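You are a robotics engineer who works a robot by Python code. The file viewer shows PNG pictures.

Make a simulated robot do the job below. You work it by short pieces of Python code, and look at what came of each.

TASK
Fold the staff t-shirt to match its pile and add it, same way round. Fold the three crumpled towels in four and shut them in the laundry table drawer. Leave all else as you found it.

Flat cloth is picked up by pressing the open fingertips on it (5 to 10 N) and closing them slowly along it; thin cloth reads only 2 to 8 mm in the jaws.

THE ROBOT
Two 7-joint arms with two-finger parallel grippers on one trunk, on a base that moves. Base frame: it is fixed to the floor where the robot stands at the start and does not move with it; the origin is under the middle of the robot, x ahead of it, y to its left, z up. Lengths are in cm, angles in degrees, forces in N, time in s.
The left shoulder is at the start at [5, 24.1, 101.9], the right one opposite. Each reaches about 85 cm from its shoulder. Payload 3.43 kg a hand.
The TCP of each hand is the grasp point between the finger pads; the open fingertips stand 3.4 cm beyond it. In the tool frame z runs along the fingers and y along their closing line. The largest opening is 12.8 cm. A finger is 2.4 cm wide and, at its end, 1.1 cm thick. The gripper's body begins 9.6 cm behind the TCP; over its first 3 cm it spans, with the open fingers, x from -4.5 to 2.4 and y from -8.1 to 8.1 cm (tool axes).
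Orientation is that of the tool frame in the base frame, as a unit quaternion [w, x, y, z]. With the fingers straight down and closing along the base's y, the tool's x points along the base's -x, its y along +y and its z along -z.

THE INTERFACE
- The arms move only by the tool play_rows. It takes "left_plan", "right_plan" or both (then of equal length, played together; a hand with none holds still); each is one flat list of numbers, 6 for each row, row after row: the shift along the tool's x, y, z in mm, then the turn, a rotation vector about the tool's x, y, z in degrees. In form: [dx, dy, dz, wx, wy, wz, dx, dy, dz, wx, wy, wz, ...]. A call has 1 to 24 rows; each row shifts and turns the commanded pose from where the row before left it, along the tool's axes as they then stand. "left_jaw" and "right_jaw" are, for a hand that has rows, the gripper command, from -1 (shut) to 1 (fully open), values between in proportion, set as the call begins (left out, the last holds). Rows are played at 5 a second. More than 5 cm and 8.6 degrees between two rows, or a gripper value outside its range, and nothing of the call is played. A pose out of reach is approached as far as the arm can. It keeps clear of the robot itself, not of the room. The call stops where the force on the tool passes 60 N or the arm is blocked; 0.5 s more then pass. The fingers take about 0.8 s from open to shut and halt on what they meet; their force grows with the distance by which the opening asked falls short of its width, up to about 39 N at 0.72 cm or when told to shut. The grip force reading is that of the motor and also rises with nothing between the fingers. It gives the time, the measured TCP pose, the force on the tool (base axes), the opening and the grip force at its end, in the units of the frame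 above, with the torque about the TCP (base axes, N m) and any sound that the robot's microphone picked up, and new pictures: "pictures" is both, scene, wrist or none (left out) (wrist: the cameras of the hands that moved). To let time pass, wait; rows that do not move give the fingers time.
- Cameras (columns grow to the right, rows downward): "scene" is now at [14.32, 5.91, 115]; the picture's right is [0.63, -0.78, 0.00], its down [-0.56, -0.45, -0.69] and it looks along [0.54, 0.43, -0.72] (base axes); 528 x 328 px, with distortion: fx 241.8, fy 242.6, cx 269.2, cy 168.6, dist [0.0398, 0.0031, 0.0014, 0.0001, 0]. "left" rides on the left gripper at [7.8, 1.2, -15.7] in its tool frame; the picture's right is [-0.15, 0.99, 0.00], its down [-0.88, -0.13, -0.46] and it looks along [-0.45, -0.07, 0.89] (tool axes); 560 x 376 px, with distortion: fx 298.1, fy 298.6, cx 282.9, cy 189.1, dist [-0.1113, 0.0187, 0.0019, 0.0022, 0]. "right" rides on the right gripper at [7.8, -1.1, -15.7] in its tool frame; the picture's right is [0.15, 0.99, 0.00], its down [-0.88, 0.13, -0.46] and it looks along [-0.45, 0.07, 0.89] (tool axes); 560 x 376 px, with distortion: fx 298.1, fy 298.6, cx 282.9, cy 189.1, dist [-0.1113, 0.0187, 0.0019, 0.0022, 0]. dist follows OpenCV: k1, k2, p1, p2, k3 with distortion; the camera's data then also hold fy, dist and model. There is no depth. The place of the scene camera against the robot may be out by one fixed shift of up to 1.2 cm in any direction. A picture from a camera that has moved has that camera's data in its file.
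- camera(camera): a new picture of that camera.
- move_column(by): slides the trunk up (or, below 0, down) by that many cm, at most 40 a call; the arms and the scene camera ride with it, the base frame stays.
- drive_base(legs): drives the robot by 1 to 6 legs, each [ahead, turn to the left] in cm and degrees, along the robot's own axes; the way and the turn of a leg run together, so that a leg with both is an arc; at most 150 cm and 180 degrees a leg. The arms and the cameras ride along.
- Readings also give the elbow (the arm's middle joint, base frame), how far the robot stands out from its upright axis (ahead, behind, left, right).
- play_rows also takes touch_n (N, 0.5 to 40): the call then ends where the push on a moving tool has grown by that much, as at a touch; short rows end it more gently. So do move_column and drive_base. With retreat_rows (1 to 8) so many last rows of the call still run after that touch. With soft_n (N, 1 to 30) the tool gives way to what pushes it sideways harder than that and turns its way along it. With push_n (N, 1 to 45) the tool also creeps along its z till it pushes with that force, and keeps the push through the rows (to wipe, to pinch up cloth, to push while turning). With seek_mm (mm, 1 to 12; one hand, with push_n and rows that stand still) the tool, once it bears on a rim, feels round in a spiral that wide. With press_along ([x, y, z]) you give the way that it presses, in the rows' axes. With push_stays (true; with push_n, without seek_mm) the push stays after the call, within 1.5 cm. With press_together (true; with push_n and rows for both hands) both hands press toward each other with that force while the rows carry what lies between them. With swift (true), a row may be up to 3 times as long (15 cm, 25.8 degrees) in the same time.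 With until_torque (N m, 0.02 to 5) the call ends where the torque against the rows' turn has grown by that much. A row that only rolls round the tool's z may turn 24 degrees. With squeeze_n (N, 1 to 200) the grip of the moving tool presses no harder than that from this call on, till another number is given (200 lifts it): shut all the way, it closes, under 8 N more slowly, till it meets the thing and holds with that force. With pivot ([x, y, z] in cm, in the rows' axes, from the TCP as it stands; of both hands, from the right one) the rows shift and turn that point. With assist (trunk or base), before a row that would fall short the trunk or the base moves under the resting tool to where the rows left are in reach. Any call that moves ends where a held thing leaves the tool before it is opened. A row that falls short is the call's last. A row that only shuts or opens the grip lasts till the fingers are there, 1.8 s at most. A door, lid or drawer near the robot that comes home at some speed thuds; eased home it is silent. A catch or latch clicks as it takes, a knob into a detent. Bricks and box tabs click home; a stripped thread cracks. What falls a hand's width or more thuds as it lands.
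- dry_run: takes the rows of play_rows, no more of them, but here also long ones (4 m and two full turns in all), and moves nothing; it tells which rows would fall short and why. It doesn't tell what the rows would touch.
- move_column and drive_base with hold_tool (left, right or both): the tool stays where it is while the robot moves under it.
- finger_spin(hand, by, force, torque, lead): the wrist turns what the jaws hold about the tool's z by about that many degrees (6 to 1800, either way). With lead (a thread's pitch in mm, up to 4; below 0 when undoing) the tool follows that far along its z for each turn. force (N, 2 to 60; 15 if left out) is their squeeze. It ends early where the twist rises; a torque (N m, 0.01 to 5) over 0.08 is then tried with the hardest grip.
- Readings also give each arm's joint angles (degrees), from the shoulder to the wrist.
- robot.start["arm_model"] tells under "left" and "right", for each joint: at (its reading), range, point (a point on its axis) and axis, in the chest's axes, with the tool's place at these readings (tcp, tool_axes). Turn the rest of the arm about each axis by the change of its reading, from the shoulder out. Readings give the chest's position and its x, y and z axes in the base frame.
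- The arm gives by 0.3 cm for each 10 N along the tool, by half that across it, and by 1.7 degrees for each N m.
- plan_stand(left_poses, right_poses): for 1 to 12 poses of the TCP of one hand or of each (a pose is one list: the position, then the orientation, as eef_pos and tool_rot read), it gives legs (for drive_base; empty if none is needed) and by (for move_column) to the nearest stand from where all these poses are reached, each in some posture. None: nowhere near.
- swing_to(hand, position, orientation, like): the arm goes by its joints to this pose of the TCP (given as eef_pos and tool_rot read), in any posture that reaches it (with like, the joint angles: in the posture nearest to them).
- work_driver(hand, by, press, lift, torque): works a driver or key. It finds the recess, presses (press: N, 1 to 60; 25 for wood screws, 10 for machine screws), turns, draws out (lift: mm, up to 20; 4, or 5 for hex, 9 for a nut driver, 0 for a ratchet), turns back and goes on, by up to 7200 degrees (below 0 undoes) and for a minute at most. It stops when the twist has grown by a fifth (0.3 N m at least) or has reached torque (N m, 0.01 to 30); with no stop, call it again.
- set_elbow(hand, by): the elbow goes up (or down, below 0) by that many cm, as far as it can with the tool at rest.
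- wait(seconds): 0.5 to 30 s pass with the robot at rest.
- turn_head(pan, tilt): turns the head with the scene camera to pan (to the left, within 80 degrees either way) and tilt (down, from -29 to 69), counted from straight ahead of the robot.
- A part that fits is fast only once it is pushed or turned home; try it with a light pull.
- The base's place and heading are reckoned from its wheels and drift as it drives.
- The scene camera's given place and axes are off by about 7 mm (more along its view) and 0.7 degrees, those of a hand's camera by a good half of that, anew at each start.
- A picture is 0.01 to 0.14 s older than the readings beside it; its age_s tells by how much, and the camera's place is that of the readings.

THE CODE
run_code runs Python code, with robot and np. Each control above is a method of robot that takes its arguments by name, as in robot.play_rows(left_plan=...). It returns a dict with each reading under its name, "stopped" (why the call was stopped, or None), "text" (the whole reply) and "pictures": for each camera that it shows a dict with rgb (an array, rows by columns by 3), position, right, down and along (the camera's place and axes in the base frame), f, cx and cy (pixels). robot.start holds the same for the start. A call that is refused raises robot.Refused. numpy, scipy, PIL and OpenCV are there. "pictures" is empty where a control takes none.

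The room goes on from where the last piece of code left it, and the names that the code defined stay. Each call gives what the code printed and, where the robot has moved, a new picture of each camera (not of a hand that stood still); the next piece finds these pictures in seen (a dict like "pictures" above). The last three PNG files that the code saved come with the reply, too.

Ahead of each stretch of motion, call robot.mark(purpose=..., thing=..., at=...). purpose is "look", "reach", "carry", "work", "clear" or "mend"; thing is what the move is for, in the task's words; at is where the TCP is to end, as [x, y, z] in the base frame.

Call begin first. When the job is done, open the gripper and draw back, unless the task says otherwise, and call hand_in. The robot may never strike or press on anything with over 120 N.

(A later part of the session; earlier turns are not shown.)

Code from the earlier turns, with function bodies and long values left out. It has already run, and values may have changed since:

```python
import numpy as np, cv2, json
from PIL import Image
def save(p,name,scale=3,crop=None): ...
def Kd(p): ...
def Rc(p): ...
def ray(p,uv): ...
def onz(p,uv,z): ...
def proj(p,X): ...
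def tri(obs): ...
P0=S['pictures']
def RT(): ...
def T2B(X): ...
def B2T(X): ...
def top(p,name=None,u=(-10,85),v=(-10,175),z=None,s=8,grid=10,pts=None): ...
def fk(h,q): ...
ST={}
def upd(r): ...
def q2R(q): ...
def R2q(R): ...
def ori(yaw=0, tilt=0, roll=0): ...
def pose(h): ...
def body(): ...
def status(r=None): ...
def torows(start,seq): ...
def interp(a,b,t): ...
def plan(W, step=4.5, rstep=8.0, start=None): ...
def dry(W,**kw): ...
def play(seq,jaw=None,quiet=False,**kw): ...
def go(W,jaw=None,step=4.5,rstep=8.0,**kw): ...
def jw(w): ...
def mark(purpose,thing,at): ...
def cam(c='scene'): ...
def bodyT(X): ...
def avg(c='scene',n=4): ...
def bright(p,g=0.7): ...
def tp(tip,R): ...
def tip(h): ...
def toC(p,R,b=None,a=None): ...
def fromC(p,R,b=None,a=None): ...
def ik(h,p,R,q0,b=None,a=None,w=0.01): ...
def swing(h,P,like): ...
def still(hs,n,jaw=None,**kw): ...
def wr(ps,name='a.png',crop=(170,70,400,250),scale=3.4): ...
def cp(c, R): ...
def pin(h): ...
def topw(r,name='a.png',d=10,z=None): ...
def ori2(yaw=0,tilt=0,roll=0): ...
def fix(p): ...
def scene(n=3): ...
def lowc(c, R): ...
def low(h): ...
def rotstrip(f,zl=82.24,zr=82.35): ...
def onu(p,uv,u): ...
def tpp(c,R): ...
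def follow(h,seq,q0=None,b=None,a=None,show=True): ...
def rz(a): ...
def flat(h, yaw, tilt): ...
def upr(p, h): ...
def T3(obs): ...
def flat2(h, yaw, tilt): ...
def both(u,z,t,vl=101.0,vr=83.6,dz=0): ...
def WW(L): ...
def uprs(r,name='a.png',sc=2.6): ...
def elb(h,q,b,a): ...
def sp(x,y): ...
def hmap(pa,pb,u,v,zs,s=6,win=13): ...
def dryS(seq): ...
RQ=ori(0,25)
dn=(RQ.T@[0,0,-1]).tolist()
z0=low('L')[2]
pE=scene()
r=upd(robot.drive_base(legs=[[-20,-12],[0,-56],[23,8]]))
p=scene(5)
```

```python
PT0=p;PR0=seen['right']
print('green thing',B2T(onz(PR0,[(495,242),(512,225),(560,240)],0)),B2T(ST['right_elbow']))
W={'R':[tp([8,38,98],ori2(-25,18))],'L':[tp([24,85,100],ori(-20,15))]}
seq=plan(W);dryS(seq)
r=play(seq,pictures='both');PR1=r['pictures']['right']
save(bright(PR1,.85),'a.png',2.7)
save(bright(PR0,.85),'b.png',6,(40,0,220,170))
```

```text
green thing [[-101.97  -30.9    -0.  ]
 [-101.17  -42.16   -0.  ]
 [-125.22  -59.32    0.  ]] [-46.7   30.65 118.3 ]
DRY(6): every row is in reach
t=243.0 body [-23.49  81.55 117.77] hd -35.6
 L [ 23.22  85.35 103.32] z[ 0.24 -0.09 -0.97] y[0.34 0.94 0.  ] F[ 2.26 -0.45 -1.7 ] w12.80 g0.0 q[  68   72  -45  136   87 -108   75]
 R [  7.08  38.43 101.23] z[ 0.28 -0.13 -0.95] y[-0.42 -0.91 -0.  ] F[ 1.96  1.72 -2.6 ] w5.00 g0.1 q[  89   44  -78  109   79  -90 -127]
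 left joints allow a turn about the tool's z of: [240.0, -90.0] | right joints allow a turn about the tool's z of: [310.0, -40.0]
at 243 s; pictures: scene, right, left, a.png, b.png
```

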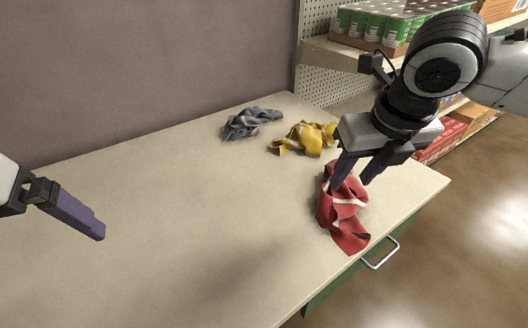

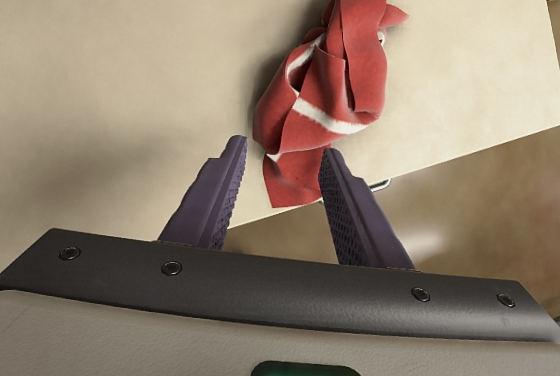

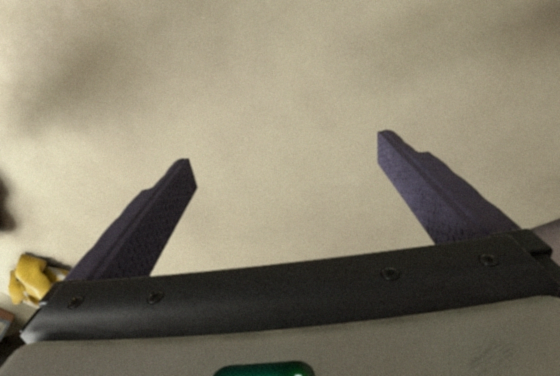

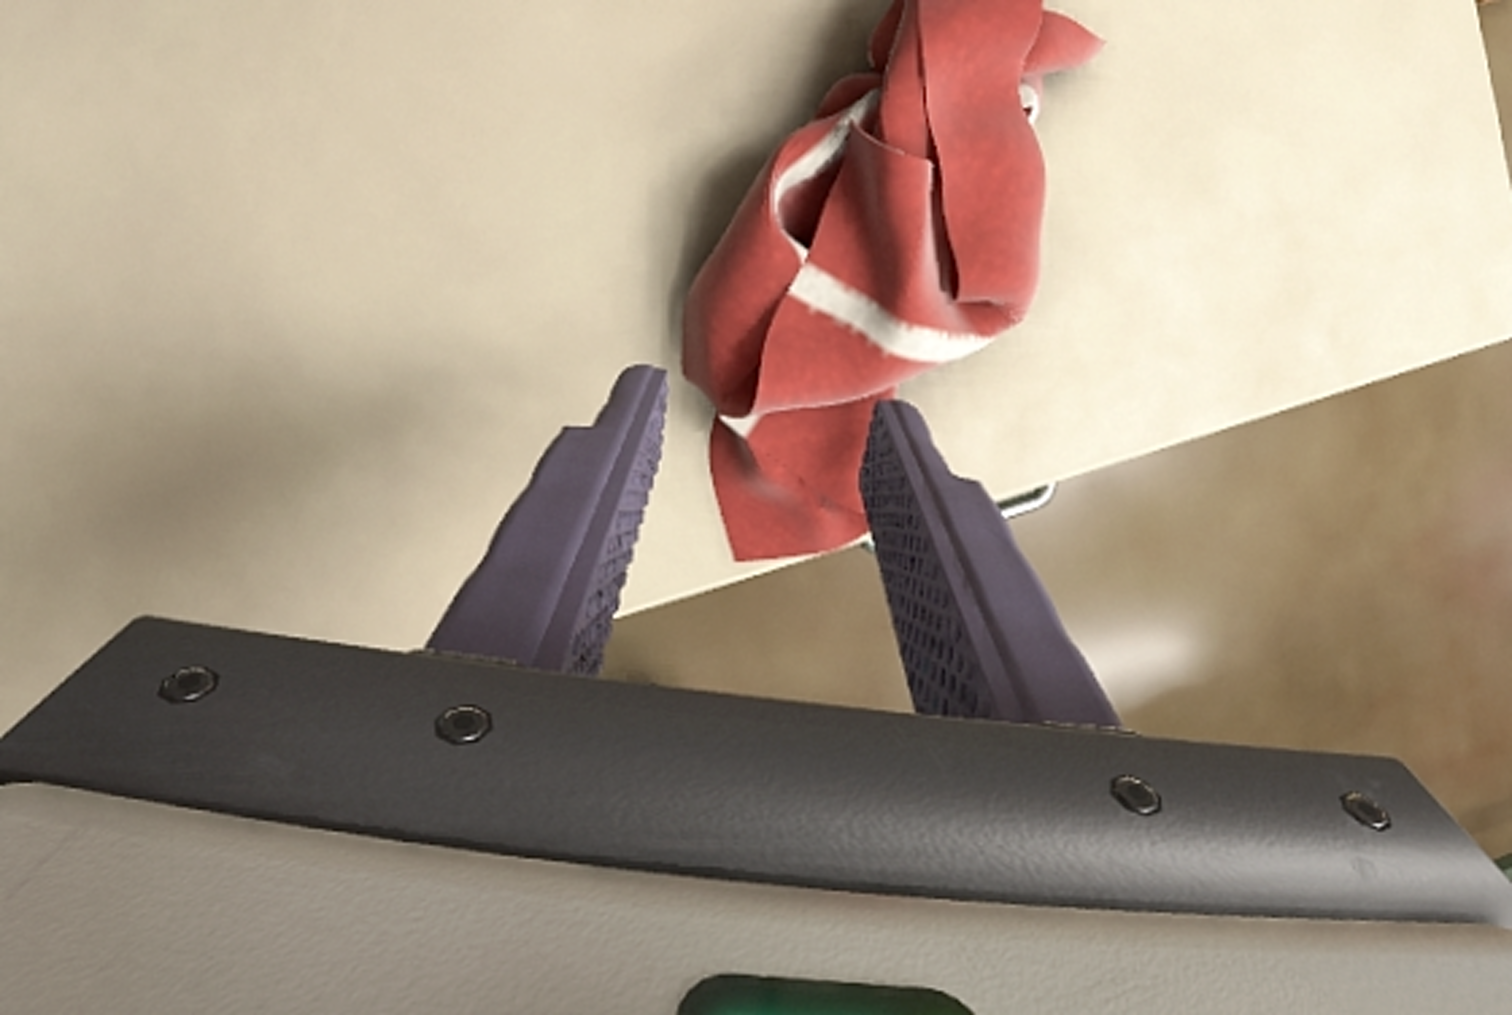

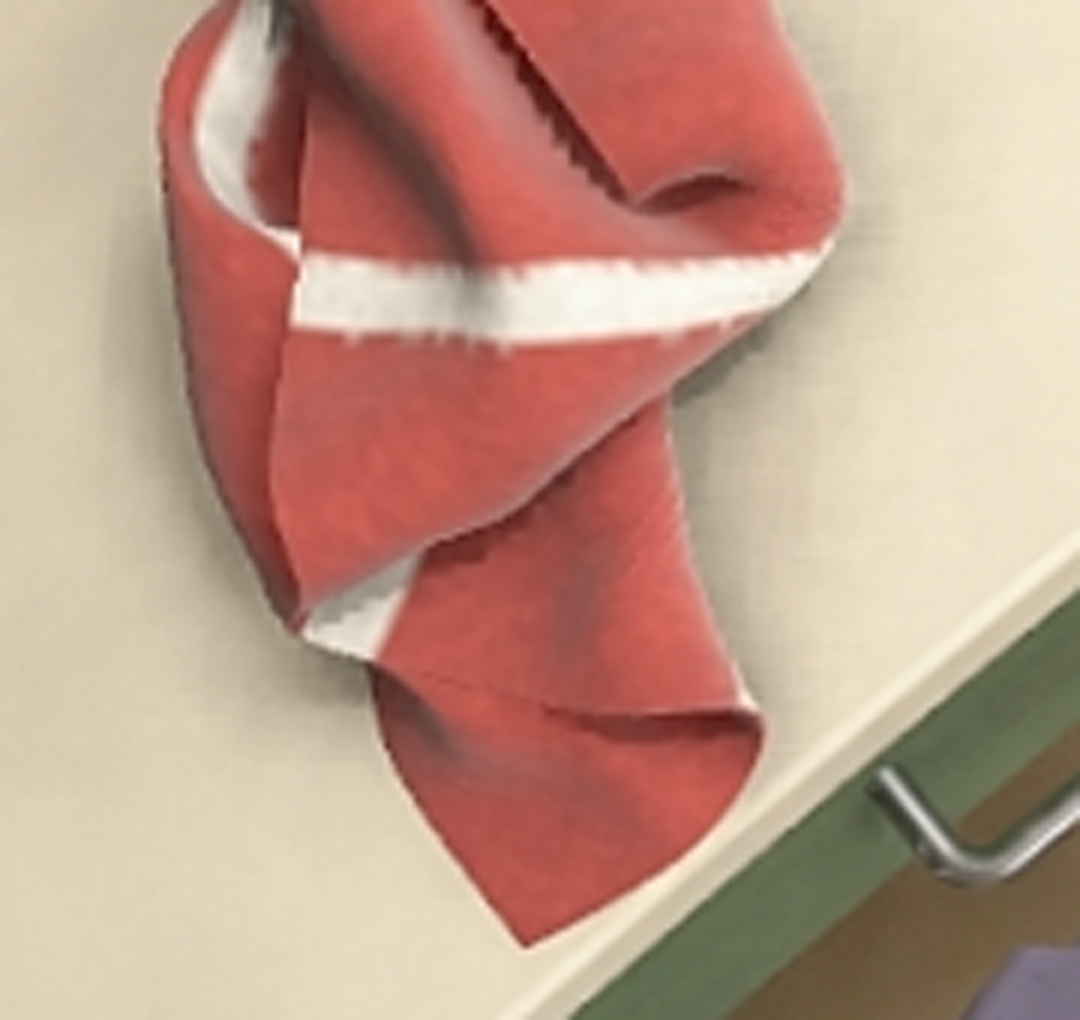

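```python
def epi(pa,uv,pb,zs,name,crop,scale=10,col=(0,255,255)):
    im=cv2.resize(bright(pb,.85)['rgb'][crop[1]:crop[3],crop[0]:crop[2]],None,fx=scale,fy=scale,interpolation=cv2.INTER_CUBIC)
    for k,q in enumerate(np.array(uv,float).reshape(-1,2)):
        for z in zs:
            x=proj(pb,onz(pa,[q],z))[0];c=(int((x[0]-crop[0]+.5)*scale),int((x[1]-crop[1]+.5)*scale))
            cv2.circle(im,c,3,col,-1);cv2.putText(im,'%d:%g'%(k,z),(c[0]+4,c[1]-3),0,.42,(0,0,160),1,cv2.LINE_AA)
    Image.fromarray(im).save(name)
save(bright(PR1,.85),'a.png',6.5,(240,0,420,215))
epi(PR1,[(316.3,45),(344.5,60),(293,105)],PT0,[84,86,88,90],'b.png',(305,150,380,260),11)
epi(PR1,[(316.3,45),(344.5,60),(293,105)],P0['scene'],[84,86,88,90],'c.png',(205,50,330,125),11)
print('C1',T3([(PR1,(272,207.5)),(PR0,(127.5,157.5))]))
```

```text
C1 (array([ 1.87, 40.61, 82.08]), [0.01, 0.01])
at 243 s; pictures: a.png, b.png, c.png
```

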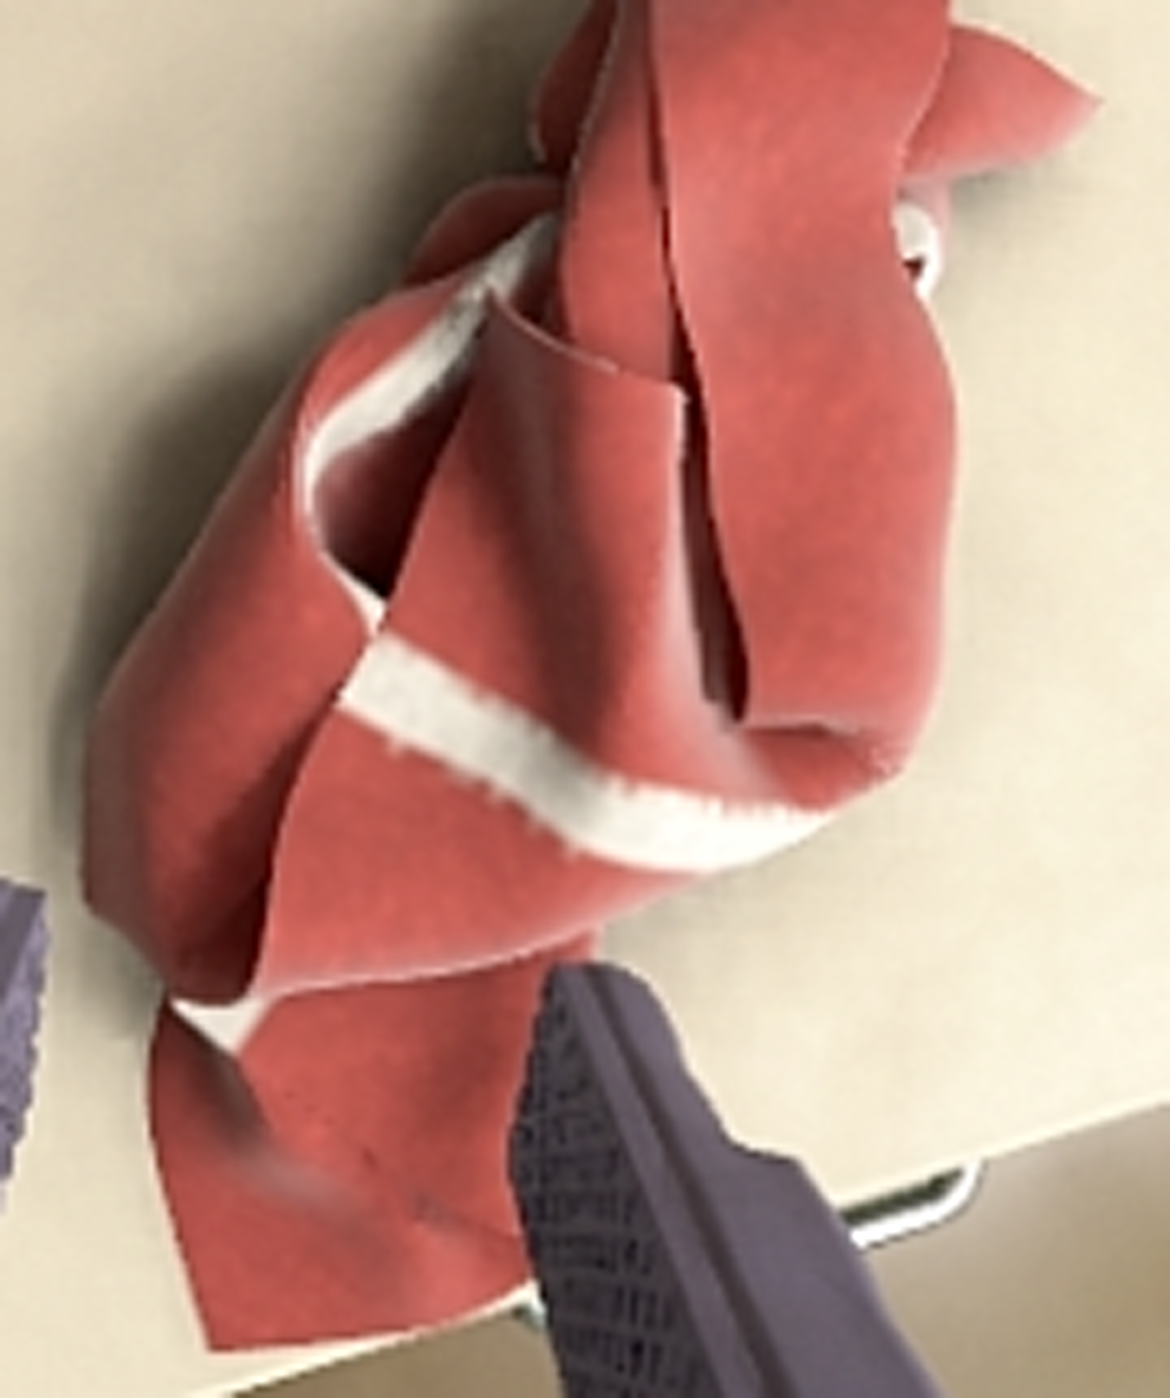

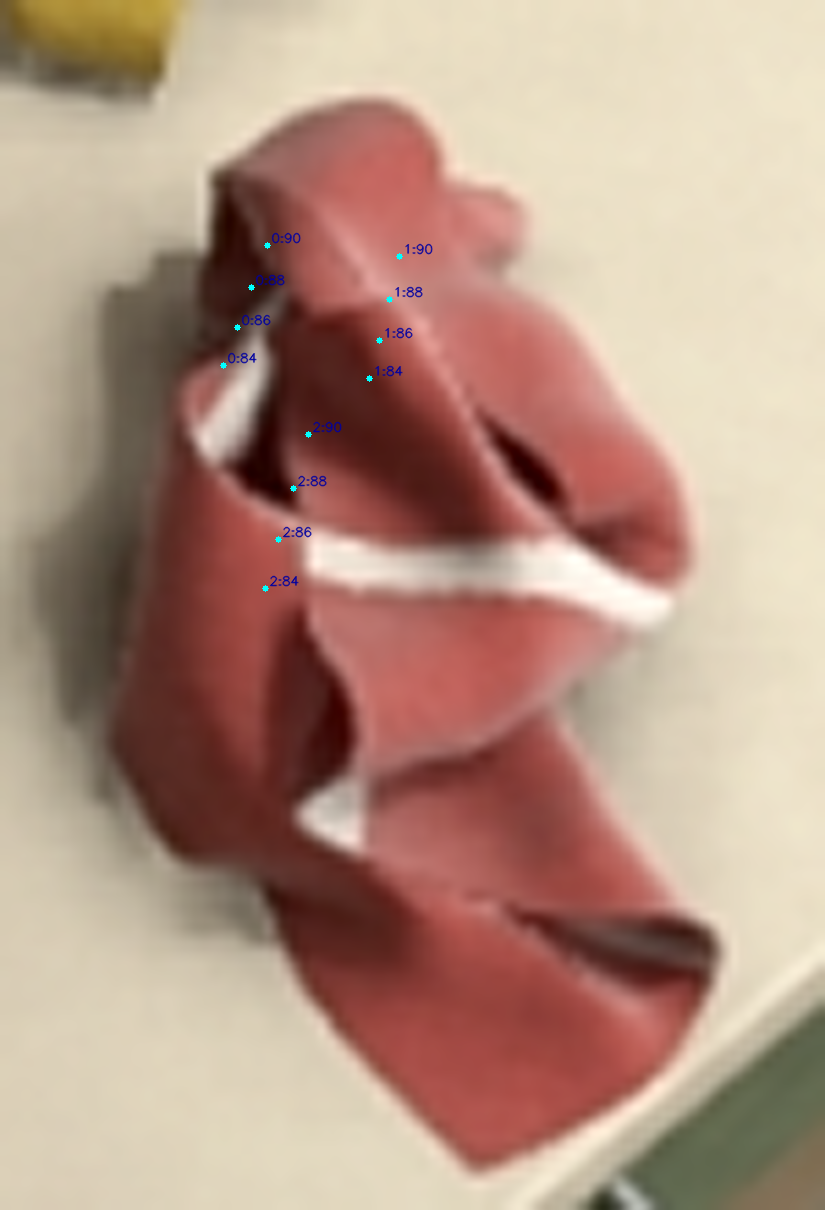

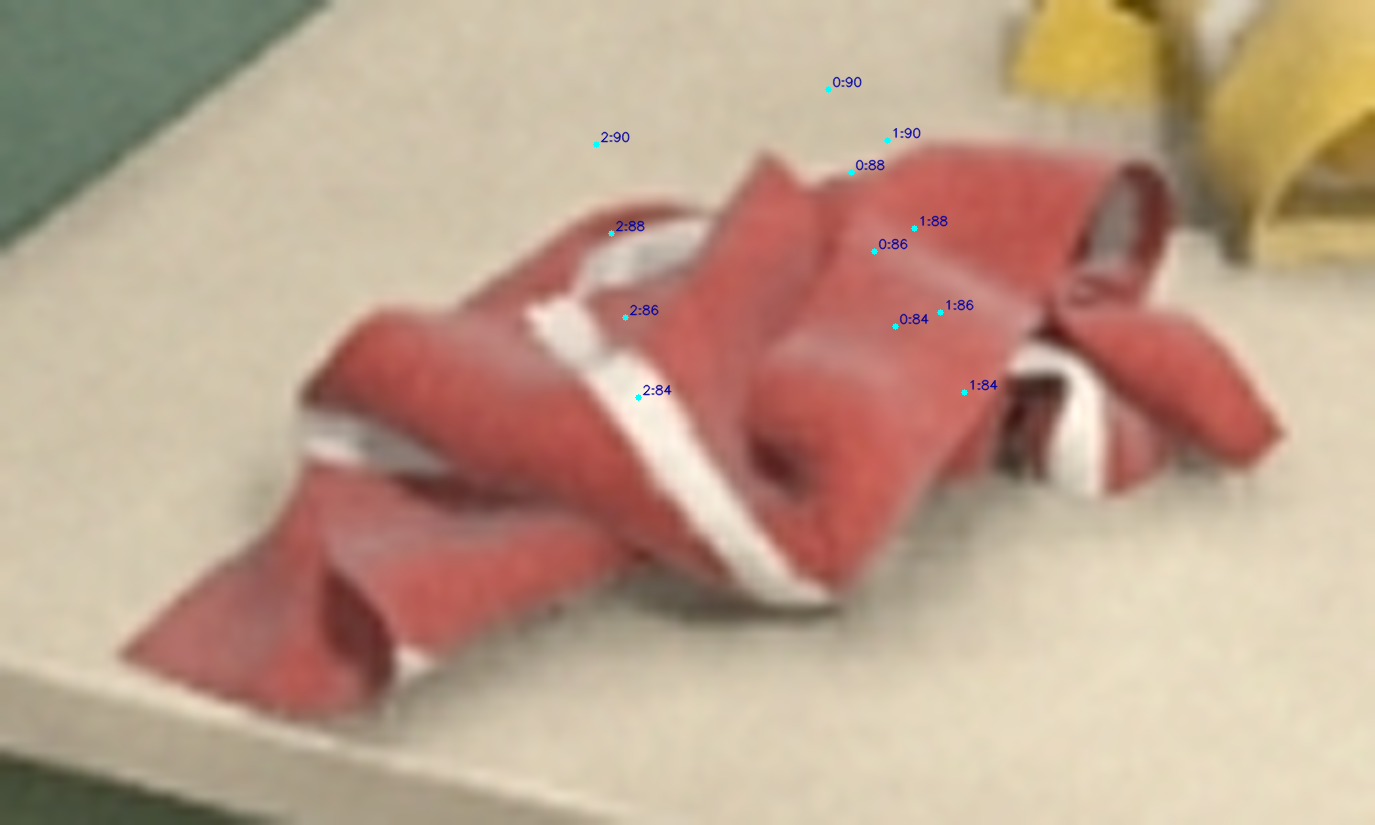

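```python
c=B2T(onz(PR1,[(315.3,44.5)],87.7))[0];e=B2T(onz(PR1,[(293,105)],86.3))[0];print(c,e,np.degrees(np.arctan2(*(c-e)[[1,0]])))
mark('reach','red towel',c+[0,0,2])
RC=ori2(-35,6)
W={'R':[tp(c+[-1.2,0.2,4.3],RC)]};seq=plan(W,step=3);dryS(seq)
r=play(seq,jaw={'R':jw(3.6)},pictures='wrist');PR2=r['pictures']['right']
save(bright(PR2,.85),'a.png',4,(140,20,450,260))
epi(PR1,[(315.3,44.5),(345,59.5),(293,105),(325,34),(334,56)],PR2,[84,85,86,87,88,89],'b.png',(200,40,400,230),7)
```

```text
[17.76 31.24 87.7 ] [12.74 34.96 86.3 ] -36.544436621694196
DRY(5): every row is in reach
t=244.6 body [-23.49  81.54 117.79] hd -35.6
 L [ 23.26  85.31 103.31] z[ 0.24 -0.09 -0.97] y[0.35 0.94 0.  ] F[ 2.8 -0.4 -1.9] w12.80 g0.0 q[  68   72  -45  136   87 -108   74]
 R [16.2  31.52 95.42] z[ 0.09 -0.06 -0.99] y[-0.58 -0.82 -0.  ] F[ 1.65  0.67 -1.3 ] w3.86 g0.1 q[  86   23  -81   62   80  -91 -142]
 right joints allow a turn about the tool's z of: [320.0, -30.0]
at 245 s; pictures: scene, right, a.png, b.png
```

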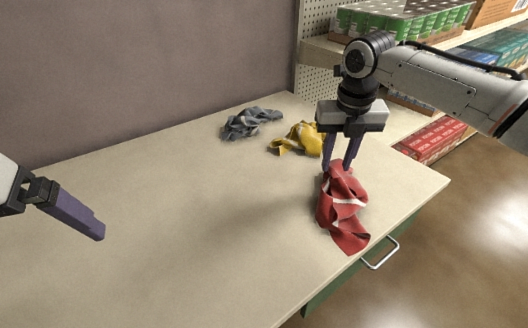

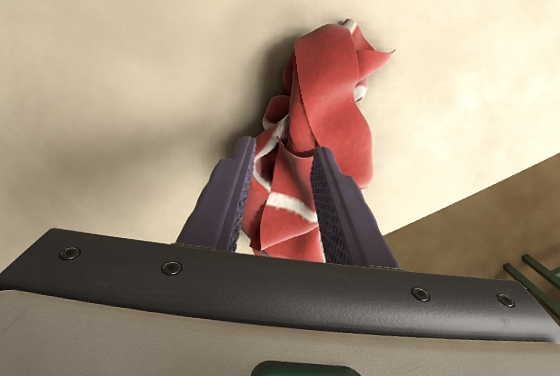

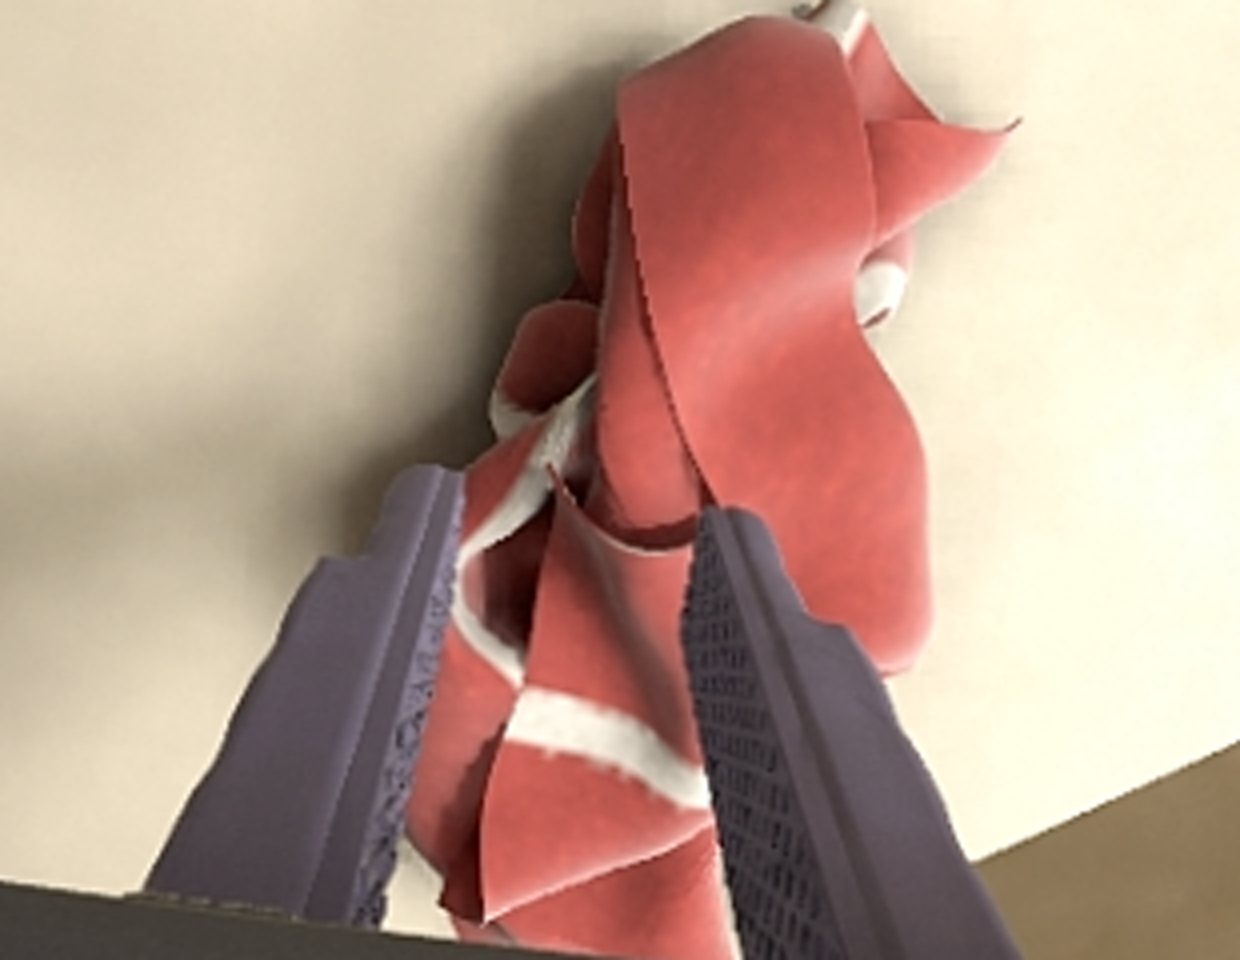

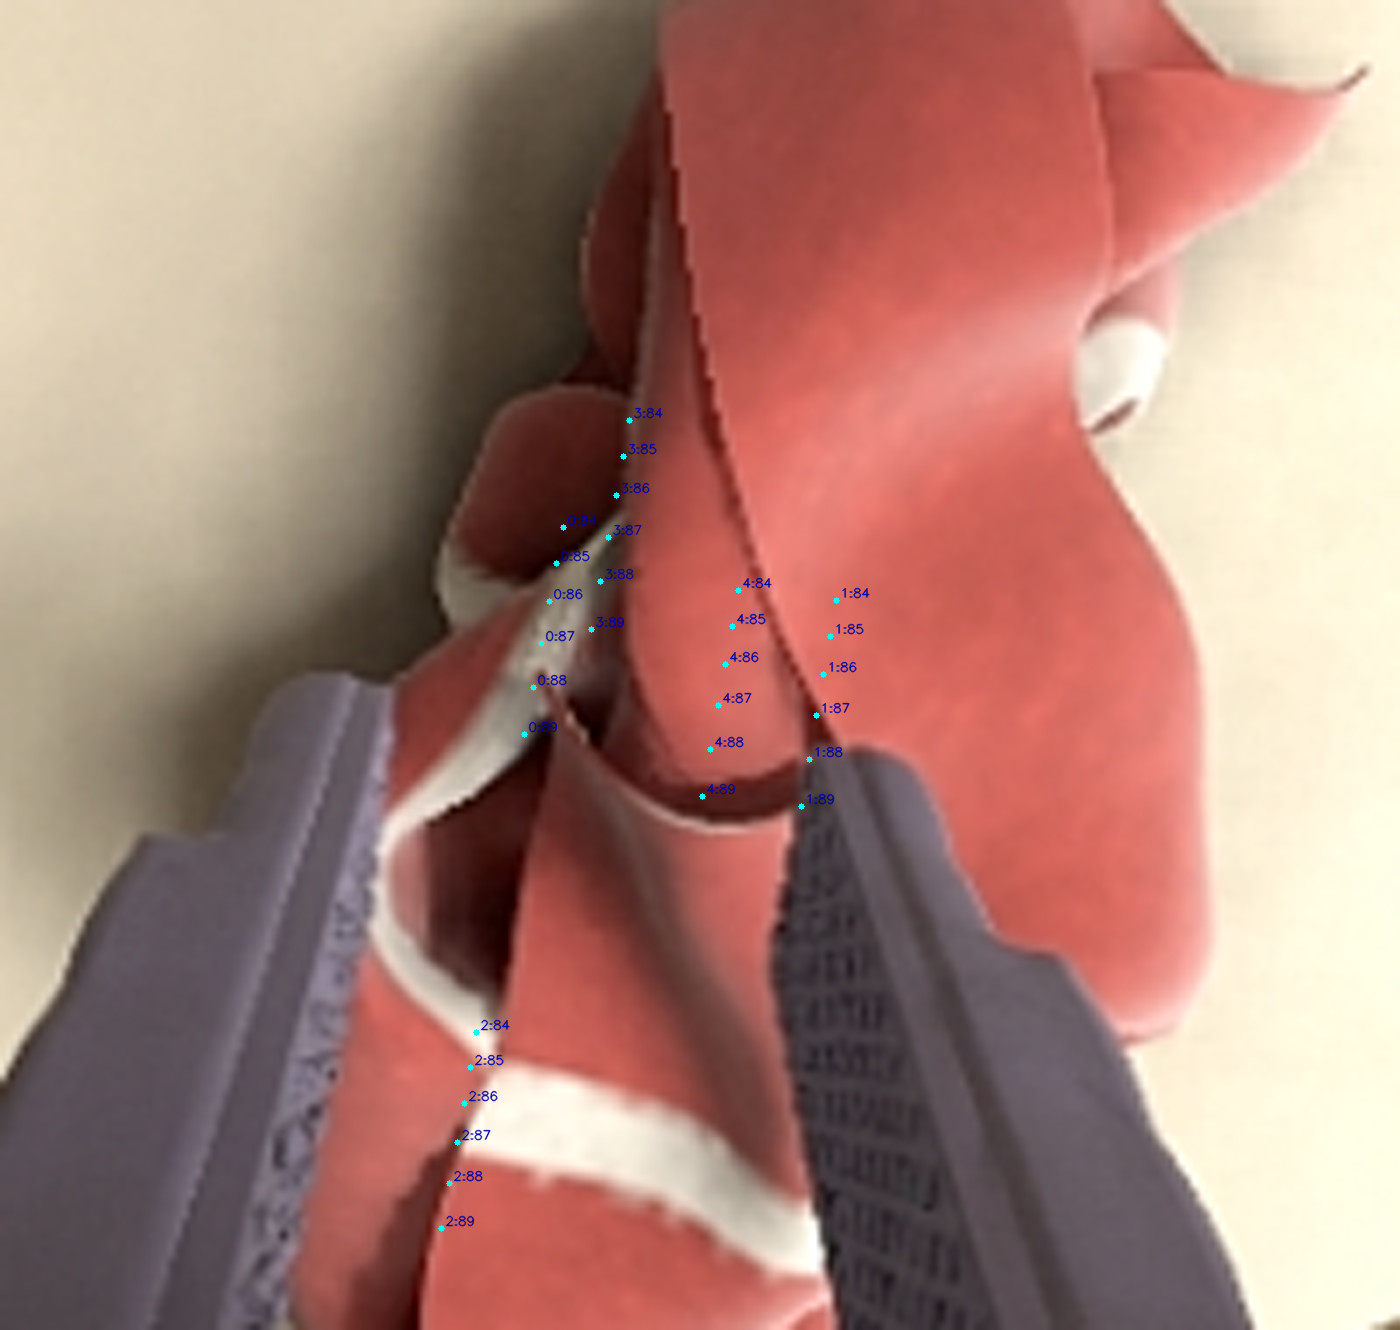

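```python
print(B2T(onz(PR1,[(272,207.5),(266,180),(300,205)],82.2)))
RC=ori2(-42,38);bis=np.array([np.cos(np.radians(-45)),np.sin(np.radians(-45)),0]);C1=np.array([1.87,40.6,82.2])
g=C1+2.2*bis
mark('reach','red towel',g+[-2,2,3])
W={'R':[lowc(g+[2,-1,9],ori2(-40,28)),lowc(g+[0,0,3],RC),lowc(g+[0,0,.7],RC)]};seq=plan(W,step=[4,2.5,1.2]);dryS(seq)
r=play(seq,jaw={'R':jw(2.6)},quiet=True)
dn=(RC.T@[0,0,-1]).tolist()
r=still('R',4,push_n=6,press_along=dn,pictures='wrist');print(low('R'))
wr([r['pictures']['right']],scale=4)
```

```text
[[ 1.9  40.6  82.2 ]
 [ 5.42 40.28 82.2 ]
 [ 1.17 37.16 82.2 ]]
DRY(9): every row is in reach
t=247.8 body [-23.49  81.54 117.95] hd -35.6
 L [ 23.19  85.34 103.31] z[ 0.24 -0.09 -0.97] y[0.34 0.94 0.  ] F[ 2.59 -1.48 -2.9 ] w12.80 g0.1 q[  66   71  -44  136   86 -108   74]
 R [ 2.51 39.93 85.52] z[ 0.46 -0.42 -0.78] y[-0.67 -0.75  0.  ] F[0.34 0.11 9.4 ] w2.56 g0.5 q[ 68  48 -97 128  24 -83 -85]
 right joints allow a turn about the tool's z of: [310.0, -120.0]
[ 3.5  39.03 82.24]
at 248 s; pictures: scene, right, a.png
```

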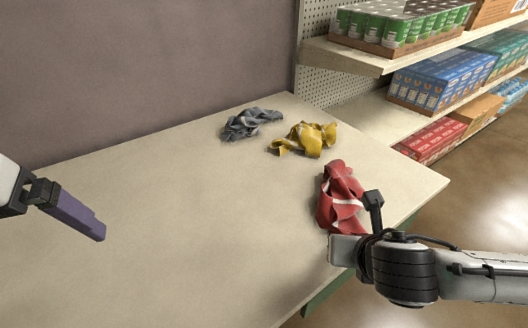

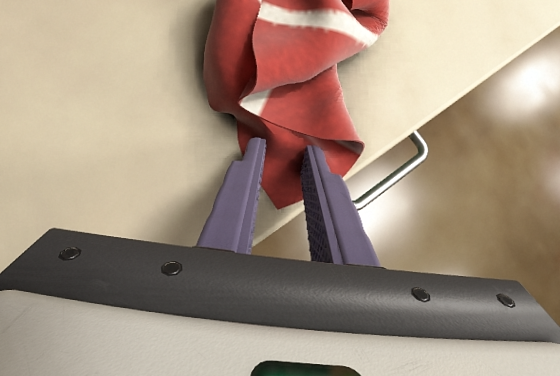

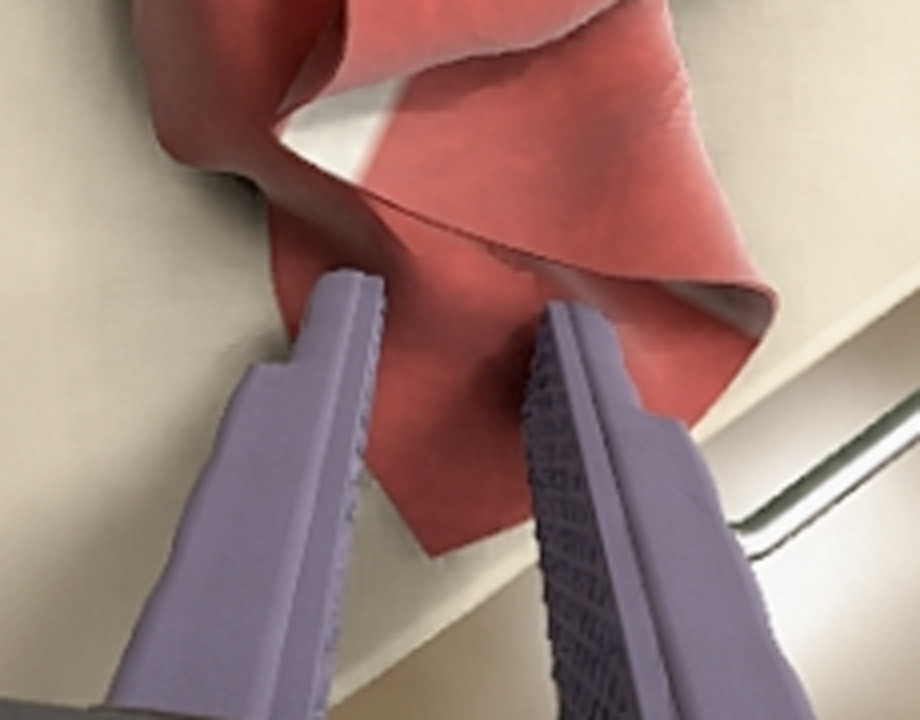

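```python
mark('work','red towel',pose('R')[0])
r=still('R',6,jaw=-1,push_n=6,press_along=dn,squeeze_n=12)
mark('carry','red towel',[22,62,135])
W={'R':[lowc(g+[1,0,6],RC),lowc([10,41,105],ori2(-30,45)),lowc([19,52,128],ori2(-10,58))]};seq=plan(W,step=[2,3.5,3.5]);dryS(seq)
r=play(seq,quiet=True)
r=upd(robot.turn_head(pan=0,tilt=27));status(r)
save(bright(r['pictures']['scene'],.85),'a.png',3)
```

```text
t=251.0 body [-23.49  81.54 117.94] hd -35.6
 L [ 23.21  85.34 103.31] z[ 0.24 -0.09 -0.97] y[0.34 0.94 0.  ] F[ 2.63 -1.7  -2.9 ] w12.80 g0.1 q[  66   71  -44  136   86 -108   74]
 R [ 2.55 39.97 85.52] z[ 0.47 -0.42 -0.78] y[-0.67 -0.74  0.  ] F[0.86 1.52 7.3 ] w0.00 g30.0 q[ 68  48 -97 128  24 -83 -85]
 right joints allow a turn about the tool's z of: [310.0, -120.0]
DRY(17): every row is in reach
t=251.8 body [-23.49  81.54 117.93] hd -35.6
 L [ 23.25  85.3  103.31] z[ 0.24 -0.09 -0.97] y[0.34 0.94 0.  ] F[ 2.35 -1.93 -3.1 ] w12.80 g0.0 q[  66   71  -44  136   86 -108   74]
 R [ 3.01 39.96 88.84] z[ 0.45 -0.41 -0.79] y[-0.67 -0.74  0.  ] F[ 2.83  0.43 -3.5 ] w0.00 g29.9 q[ 72  48 -93 130  32 -86 -88]
 STOPPED: stopped in row 3 (right hand): the held thing left the tool; the commanded pose is now the measured one
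 right joints allow a turn about the tool's z of: [310.0, -120.0] | stopped in row 3 (right hand): the held thing left the tool; the commanded pose is now the measured one
t=253.0 body [-23.49  81.54 117.93] hd -35.6
 L [ 23.25  85.29 103.3 ] z[ 0.24 -0.09 -0.97] y[0.34 0.94 0.  ] F[ 2.57 -1.89 -2.9 ] w12.80 g0.1 q[  66   71  -44  136   86 -108   74]
 R [ 3.03 39.95 88.84] z[ 0.46 -0.41 -0.79] y[-0.67 -0.75  0.  ] F[ 2.89  0.62 -3.6 ] w0.00 g30.6 q[ 71  48 -93 130  31 -86 -88]
at 253 s; pictures: scene, right, a.png
```

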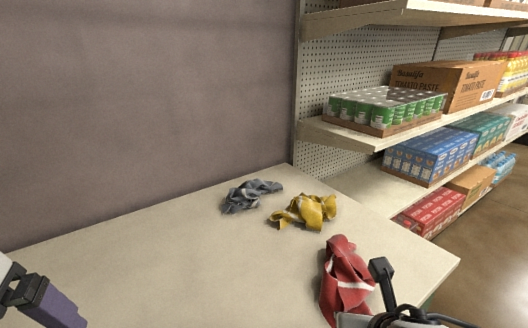

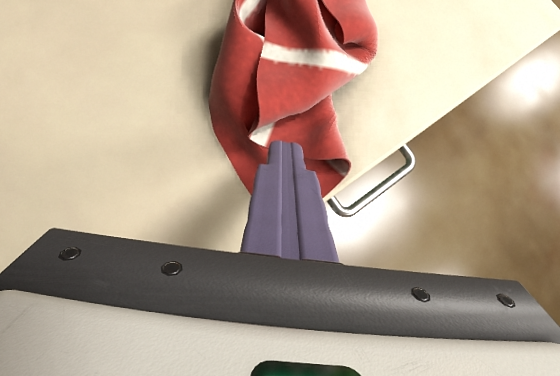

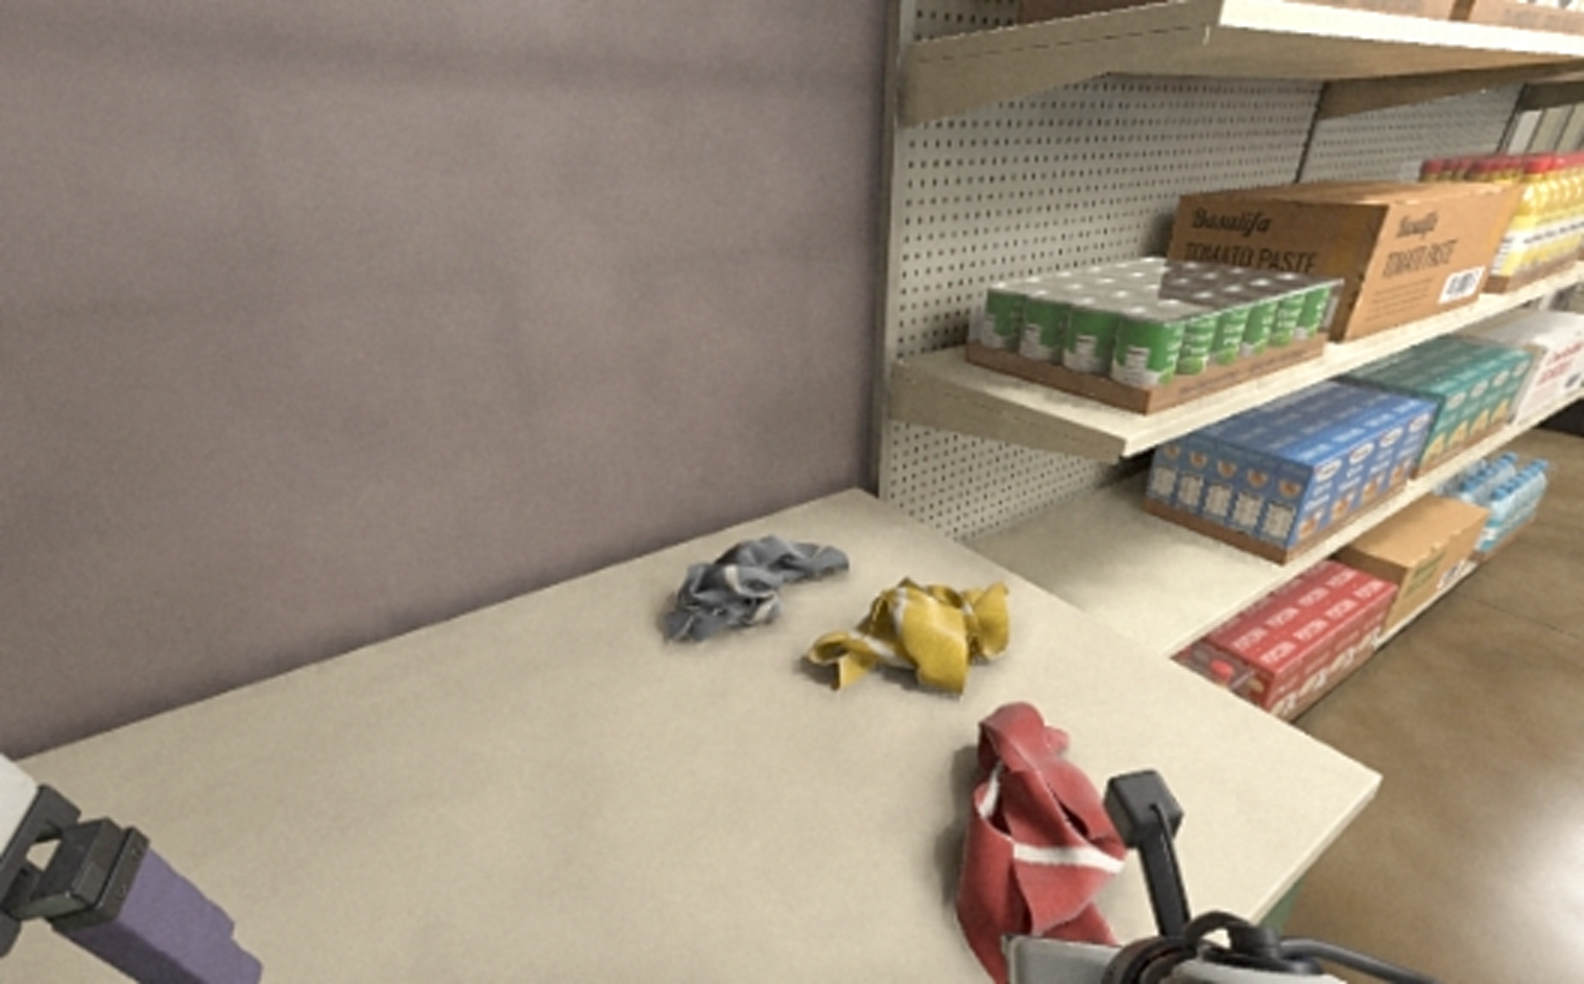

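```python
print('edge',B2T(onz(PR1,[(235,226),(440,164)],82)))
mark('mend','red towel',[1.5,38.5,85.5])
RC=ori2(-30,30);dn=(RC.T@[0,0,-1]).tolist()
r=go({'R':[lowc([6.3,38.2,85],RC),lowc([6.3,38.2,82.9],RC)]},step=[2,1.2],quiet=True)
r=go({'R':[lowc([6.3,38.2,82.3],RC)]*3+[lowc([1.7,38.6,82.3],RC)]},step=1.0,push_n=5,press_along=dn);print(low('R'))
RG=flat2('R',-25,68)
W={'R':[lowc([1,38.8,86],ori2(-30,33)),tp([-6,42,83.5],RG)]};seq=plan(W,step=[2,3]);dryS(seq)
r=play(seq,jaw={'R':jw(5.5)},squeeze_n=200,pictures='wrist');PR3=r['pictures']['right']
Image.fromarray(cv2.resize(upr(PR3,'R'),None,fx=2.4,fy=2.4,interpolation=cv2.INTER_CUBIC)).save('a.png')
```

```text
edge [[ 0.96 45.79 82.  ]
 [ 0.86 18.28 82.  ]]
t=256.3 body [-23.49  81.54 117.94] hd -35.6
 L [ 23.23  85.34 103.29] z[ 0.24 -0.09 -0.97] y[0.34 0.94 0.  ] F[ 1.67 -1.42 -2.  ] w12.80 g0.0 q[  66   71  -44  136   86 -108   74]
 R [ 1.26 39.   85.64] z[ 0.45 -0.25 -0.86] y[-0.5  -0.87 -0.01] F[6.82 1.25 6.5 ] w0.00 g30.1 q[  70   57  -94  128   38  -70 -105]
 right joints allow a turn about the tool's z of: [350.0, -100.0]
[ 2.05 38.58 82.21]
DRY(13): every row is in reach
t=259.8 body [-23.49  81.54 117.93] hd -35.6
 L [ 23.25  85.29 103.29] z[ 0.24 -0.09 -0.97] y[0.34 0.94 0.  ] F[ 1.67 -0.69 -2.5 ] w12.80 g0.0 q[  66   71  -44  136   86 -108   74]
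 R [-9.14 43.52 84.32] z[ 0.83 -0.42 -0.36] y[-0.39  0.01 -0.92] F[ 5.15  0.17 -4.6 ] w5.53 g0.0 q[ 19  70 -94 137 -58 -70   7]
 right joints allow a turn about the tool's z of: [170.0, -180.0]
at 260 s; pictures: scene, right, a.png
```

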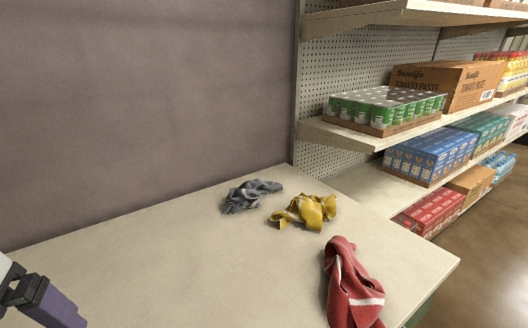

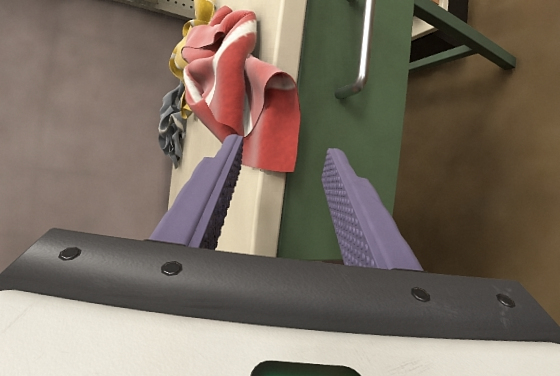

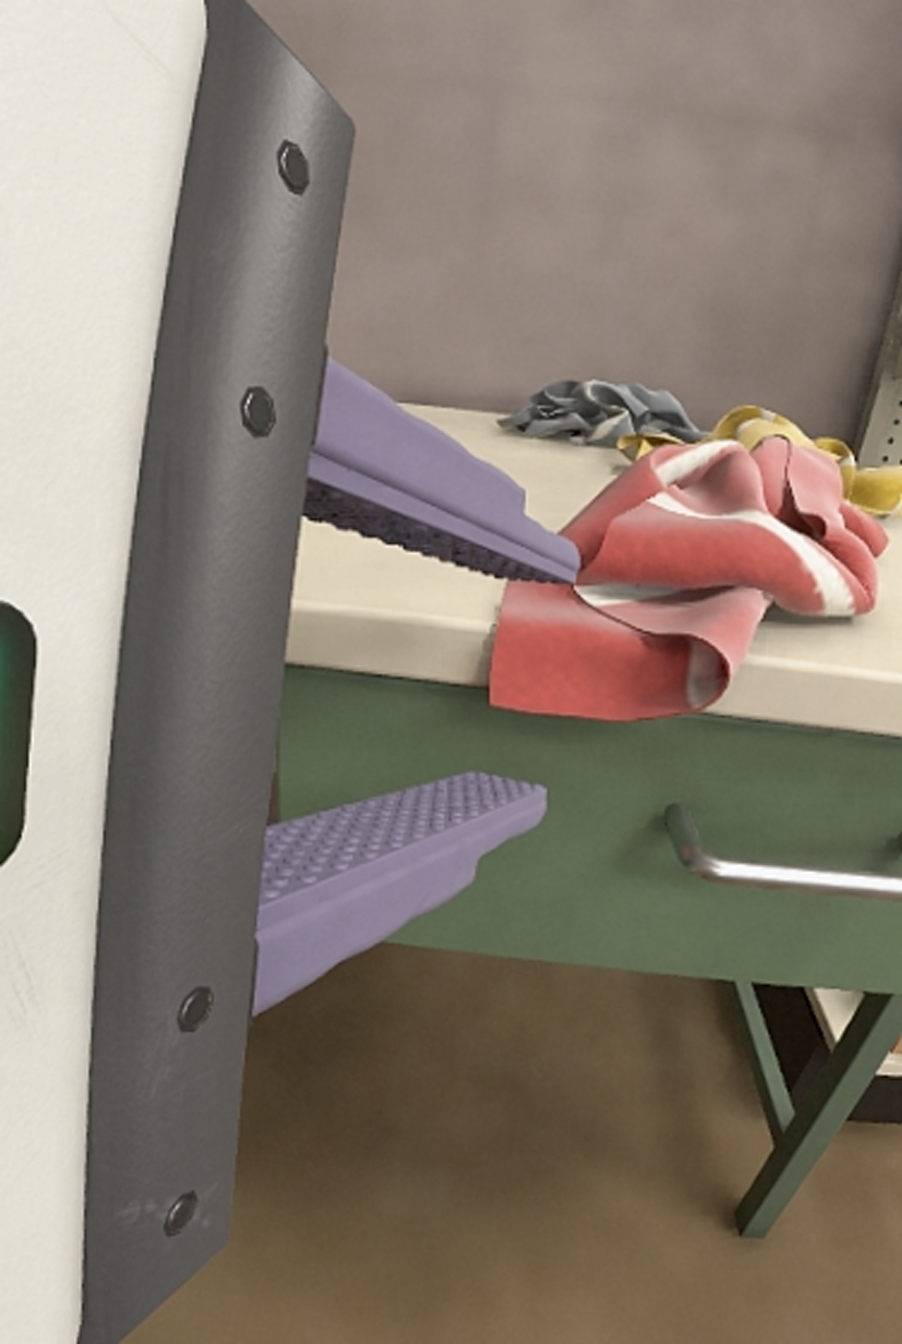

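```python
PR4=avg('right',4); PS4=scene(4)
save(PR4,'a.png',2); save(PS4,'b.png',2)
print(pose('R'),tip('R'))
```

```text
(array([-9.14, 43.52, 84.32]), array([[-0.39, -0.39,  0.83],
       [-0.91,  0.01, -0.42],
       [ 0.16, -0.92, -0.36]])) [-6.31 42.08 83.1 ]
at 260 s; pictures: a.png, b.png
```

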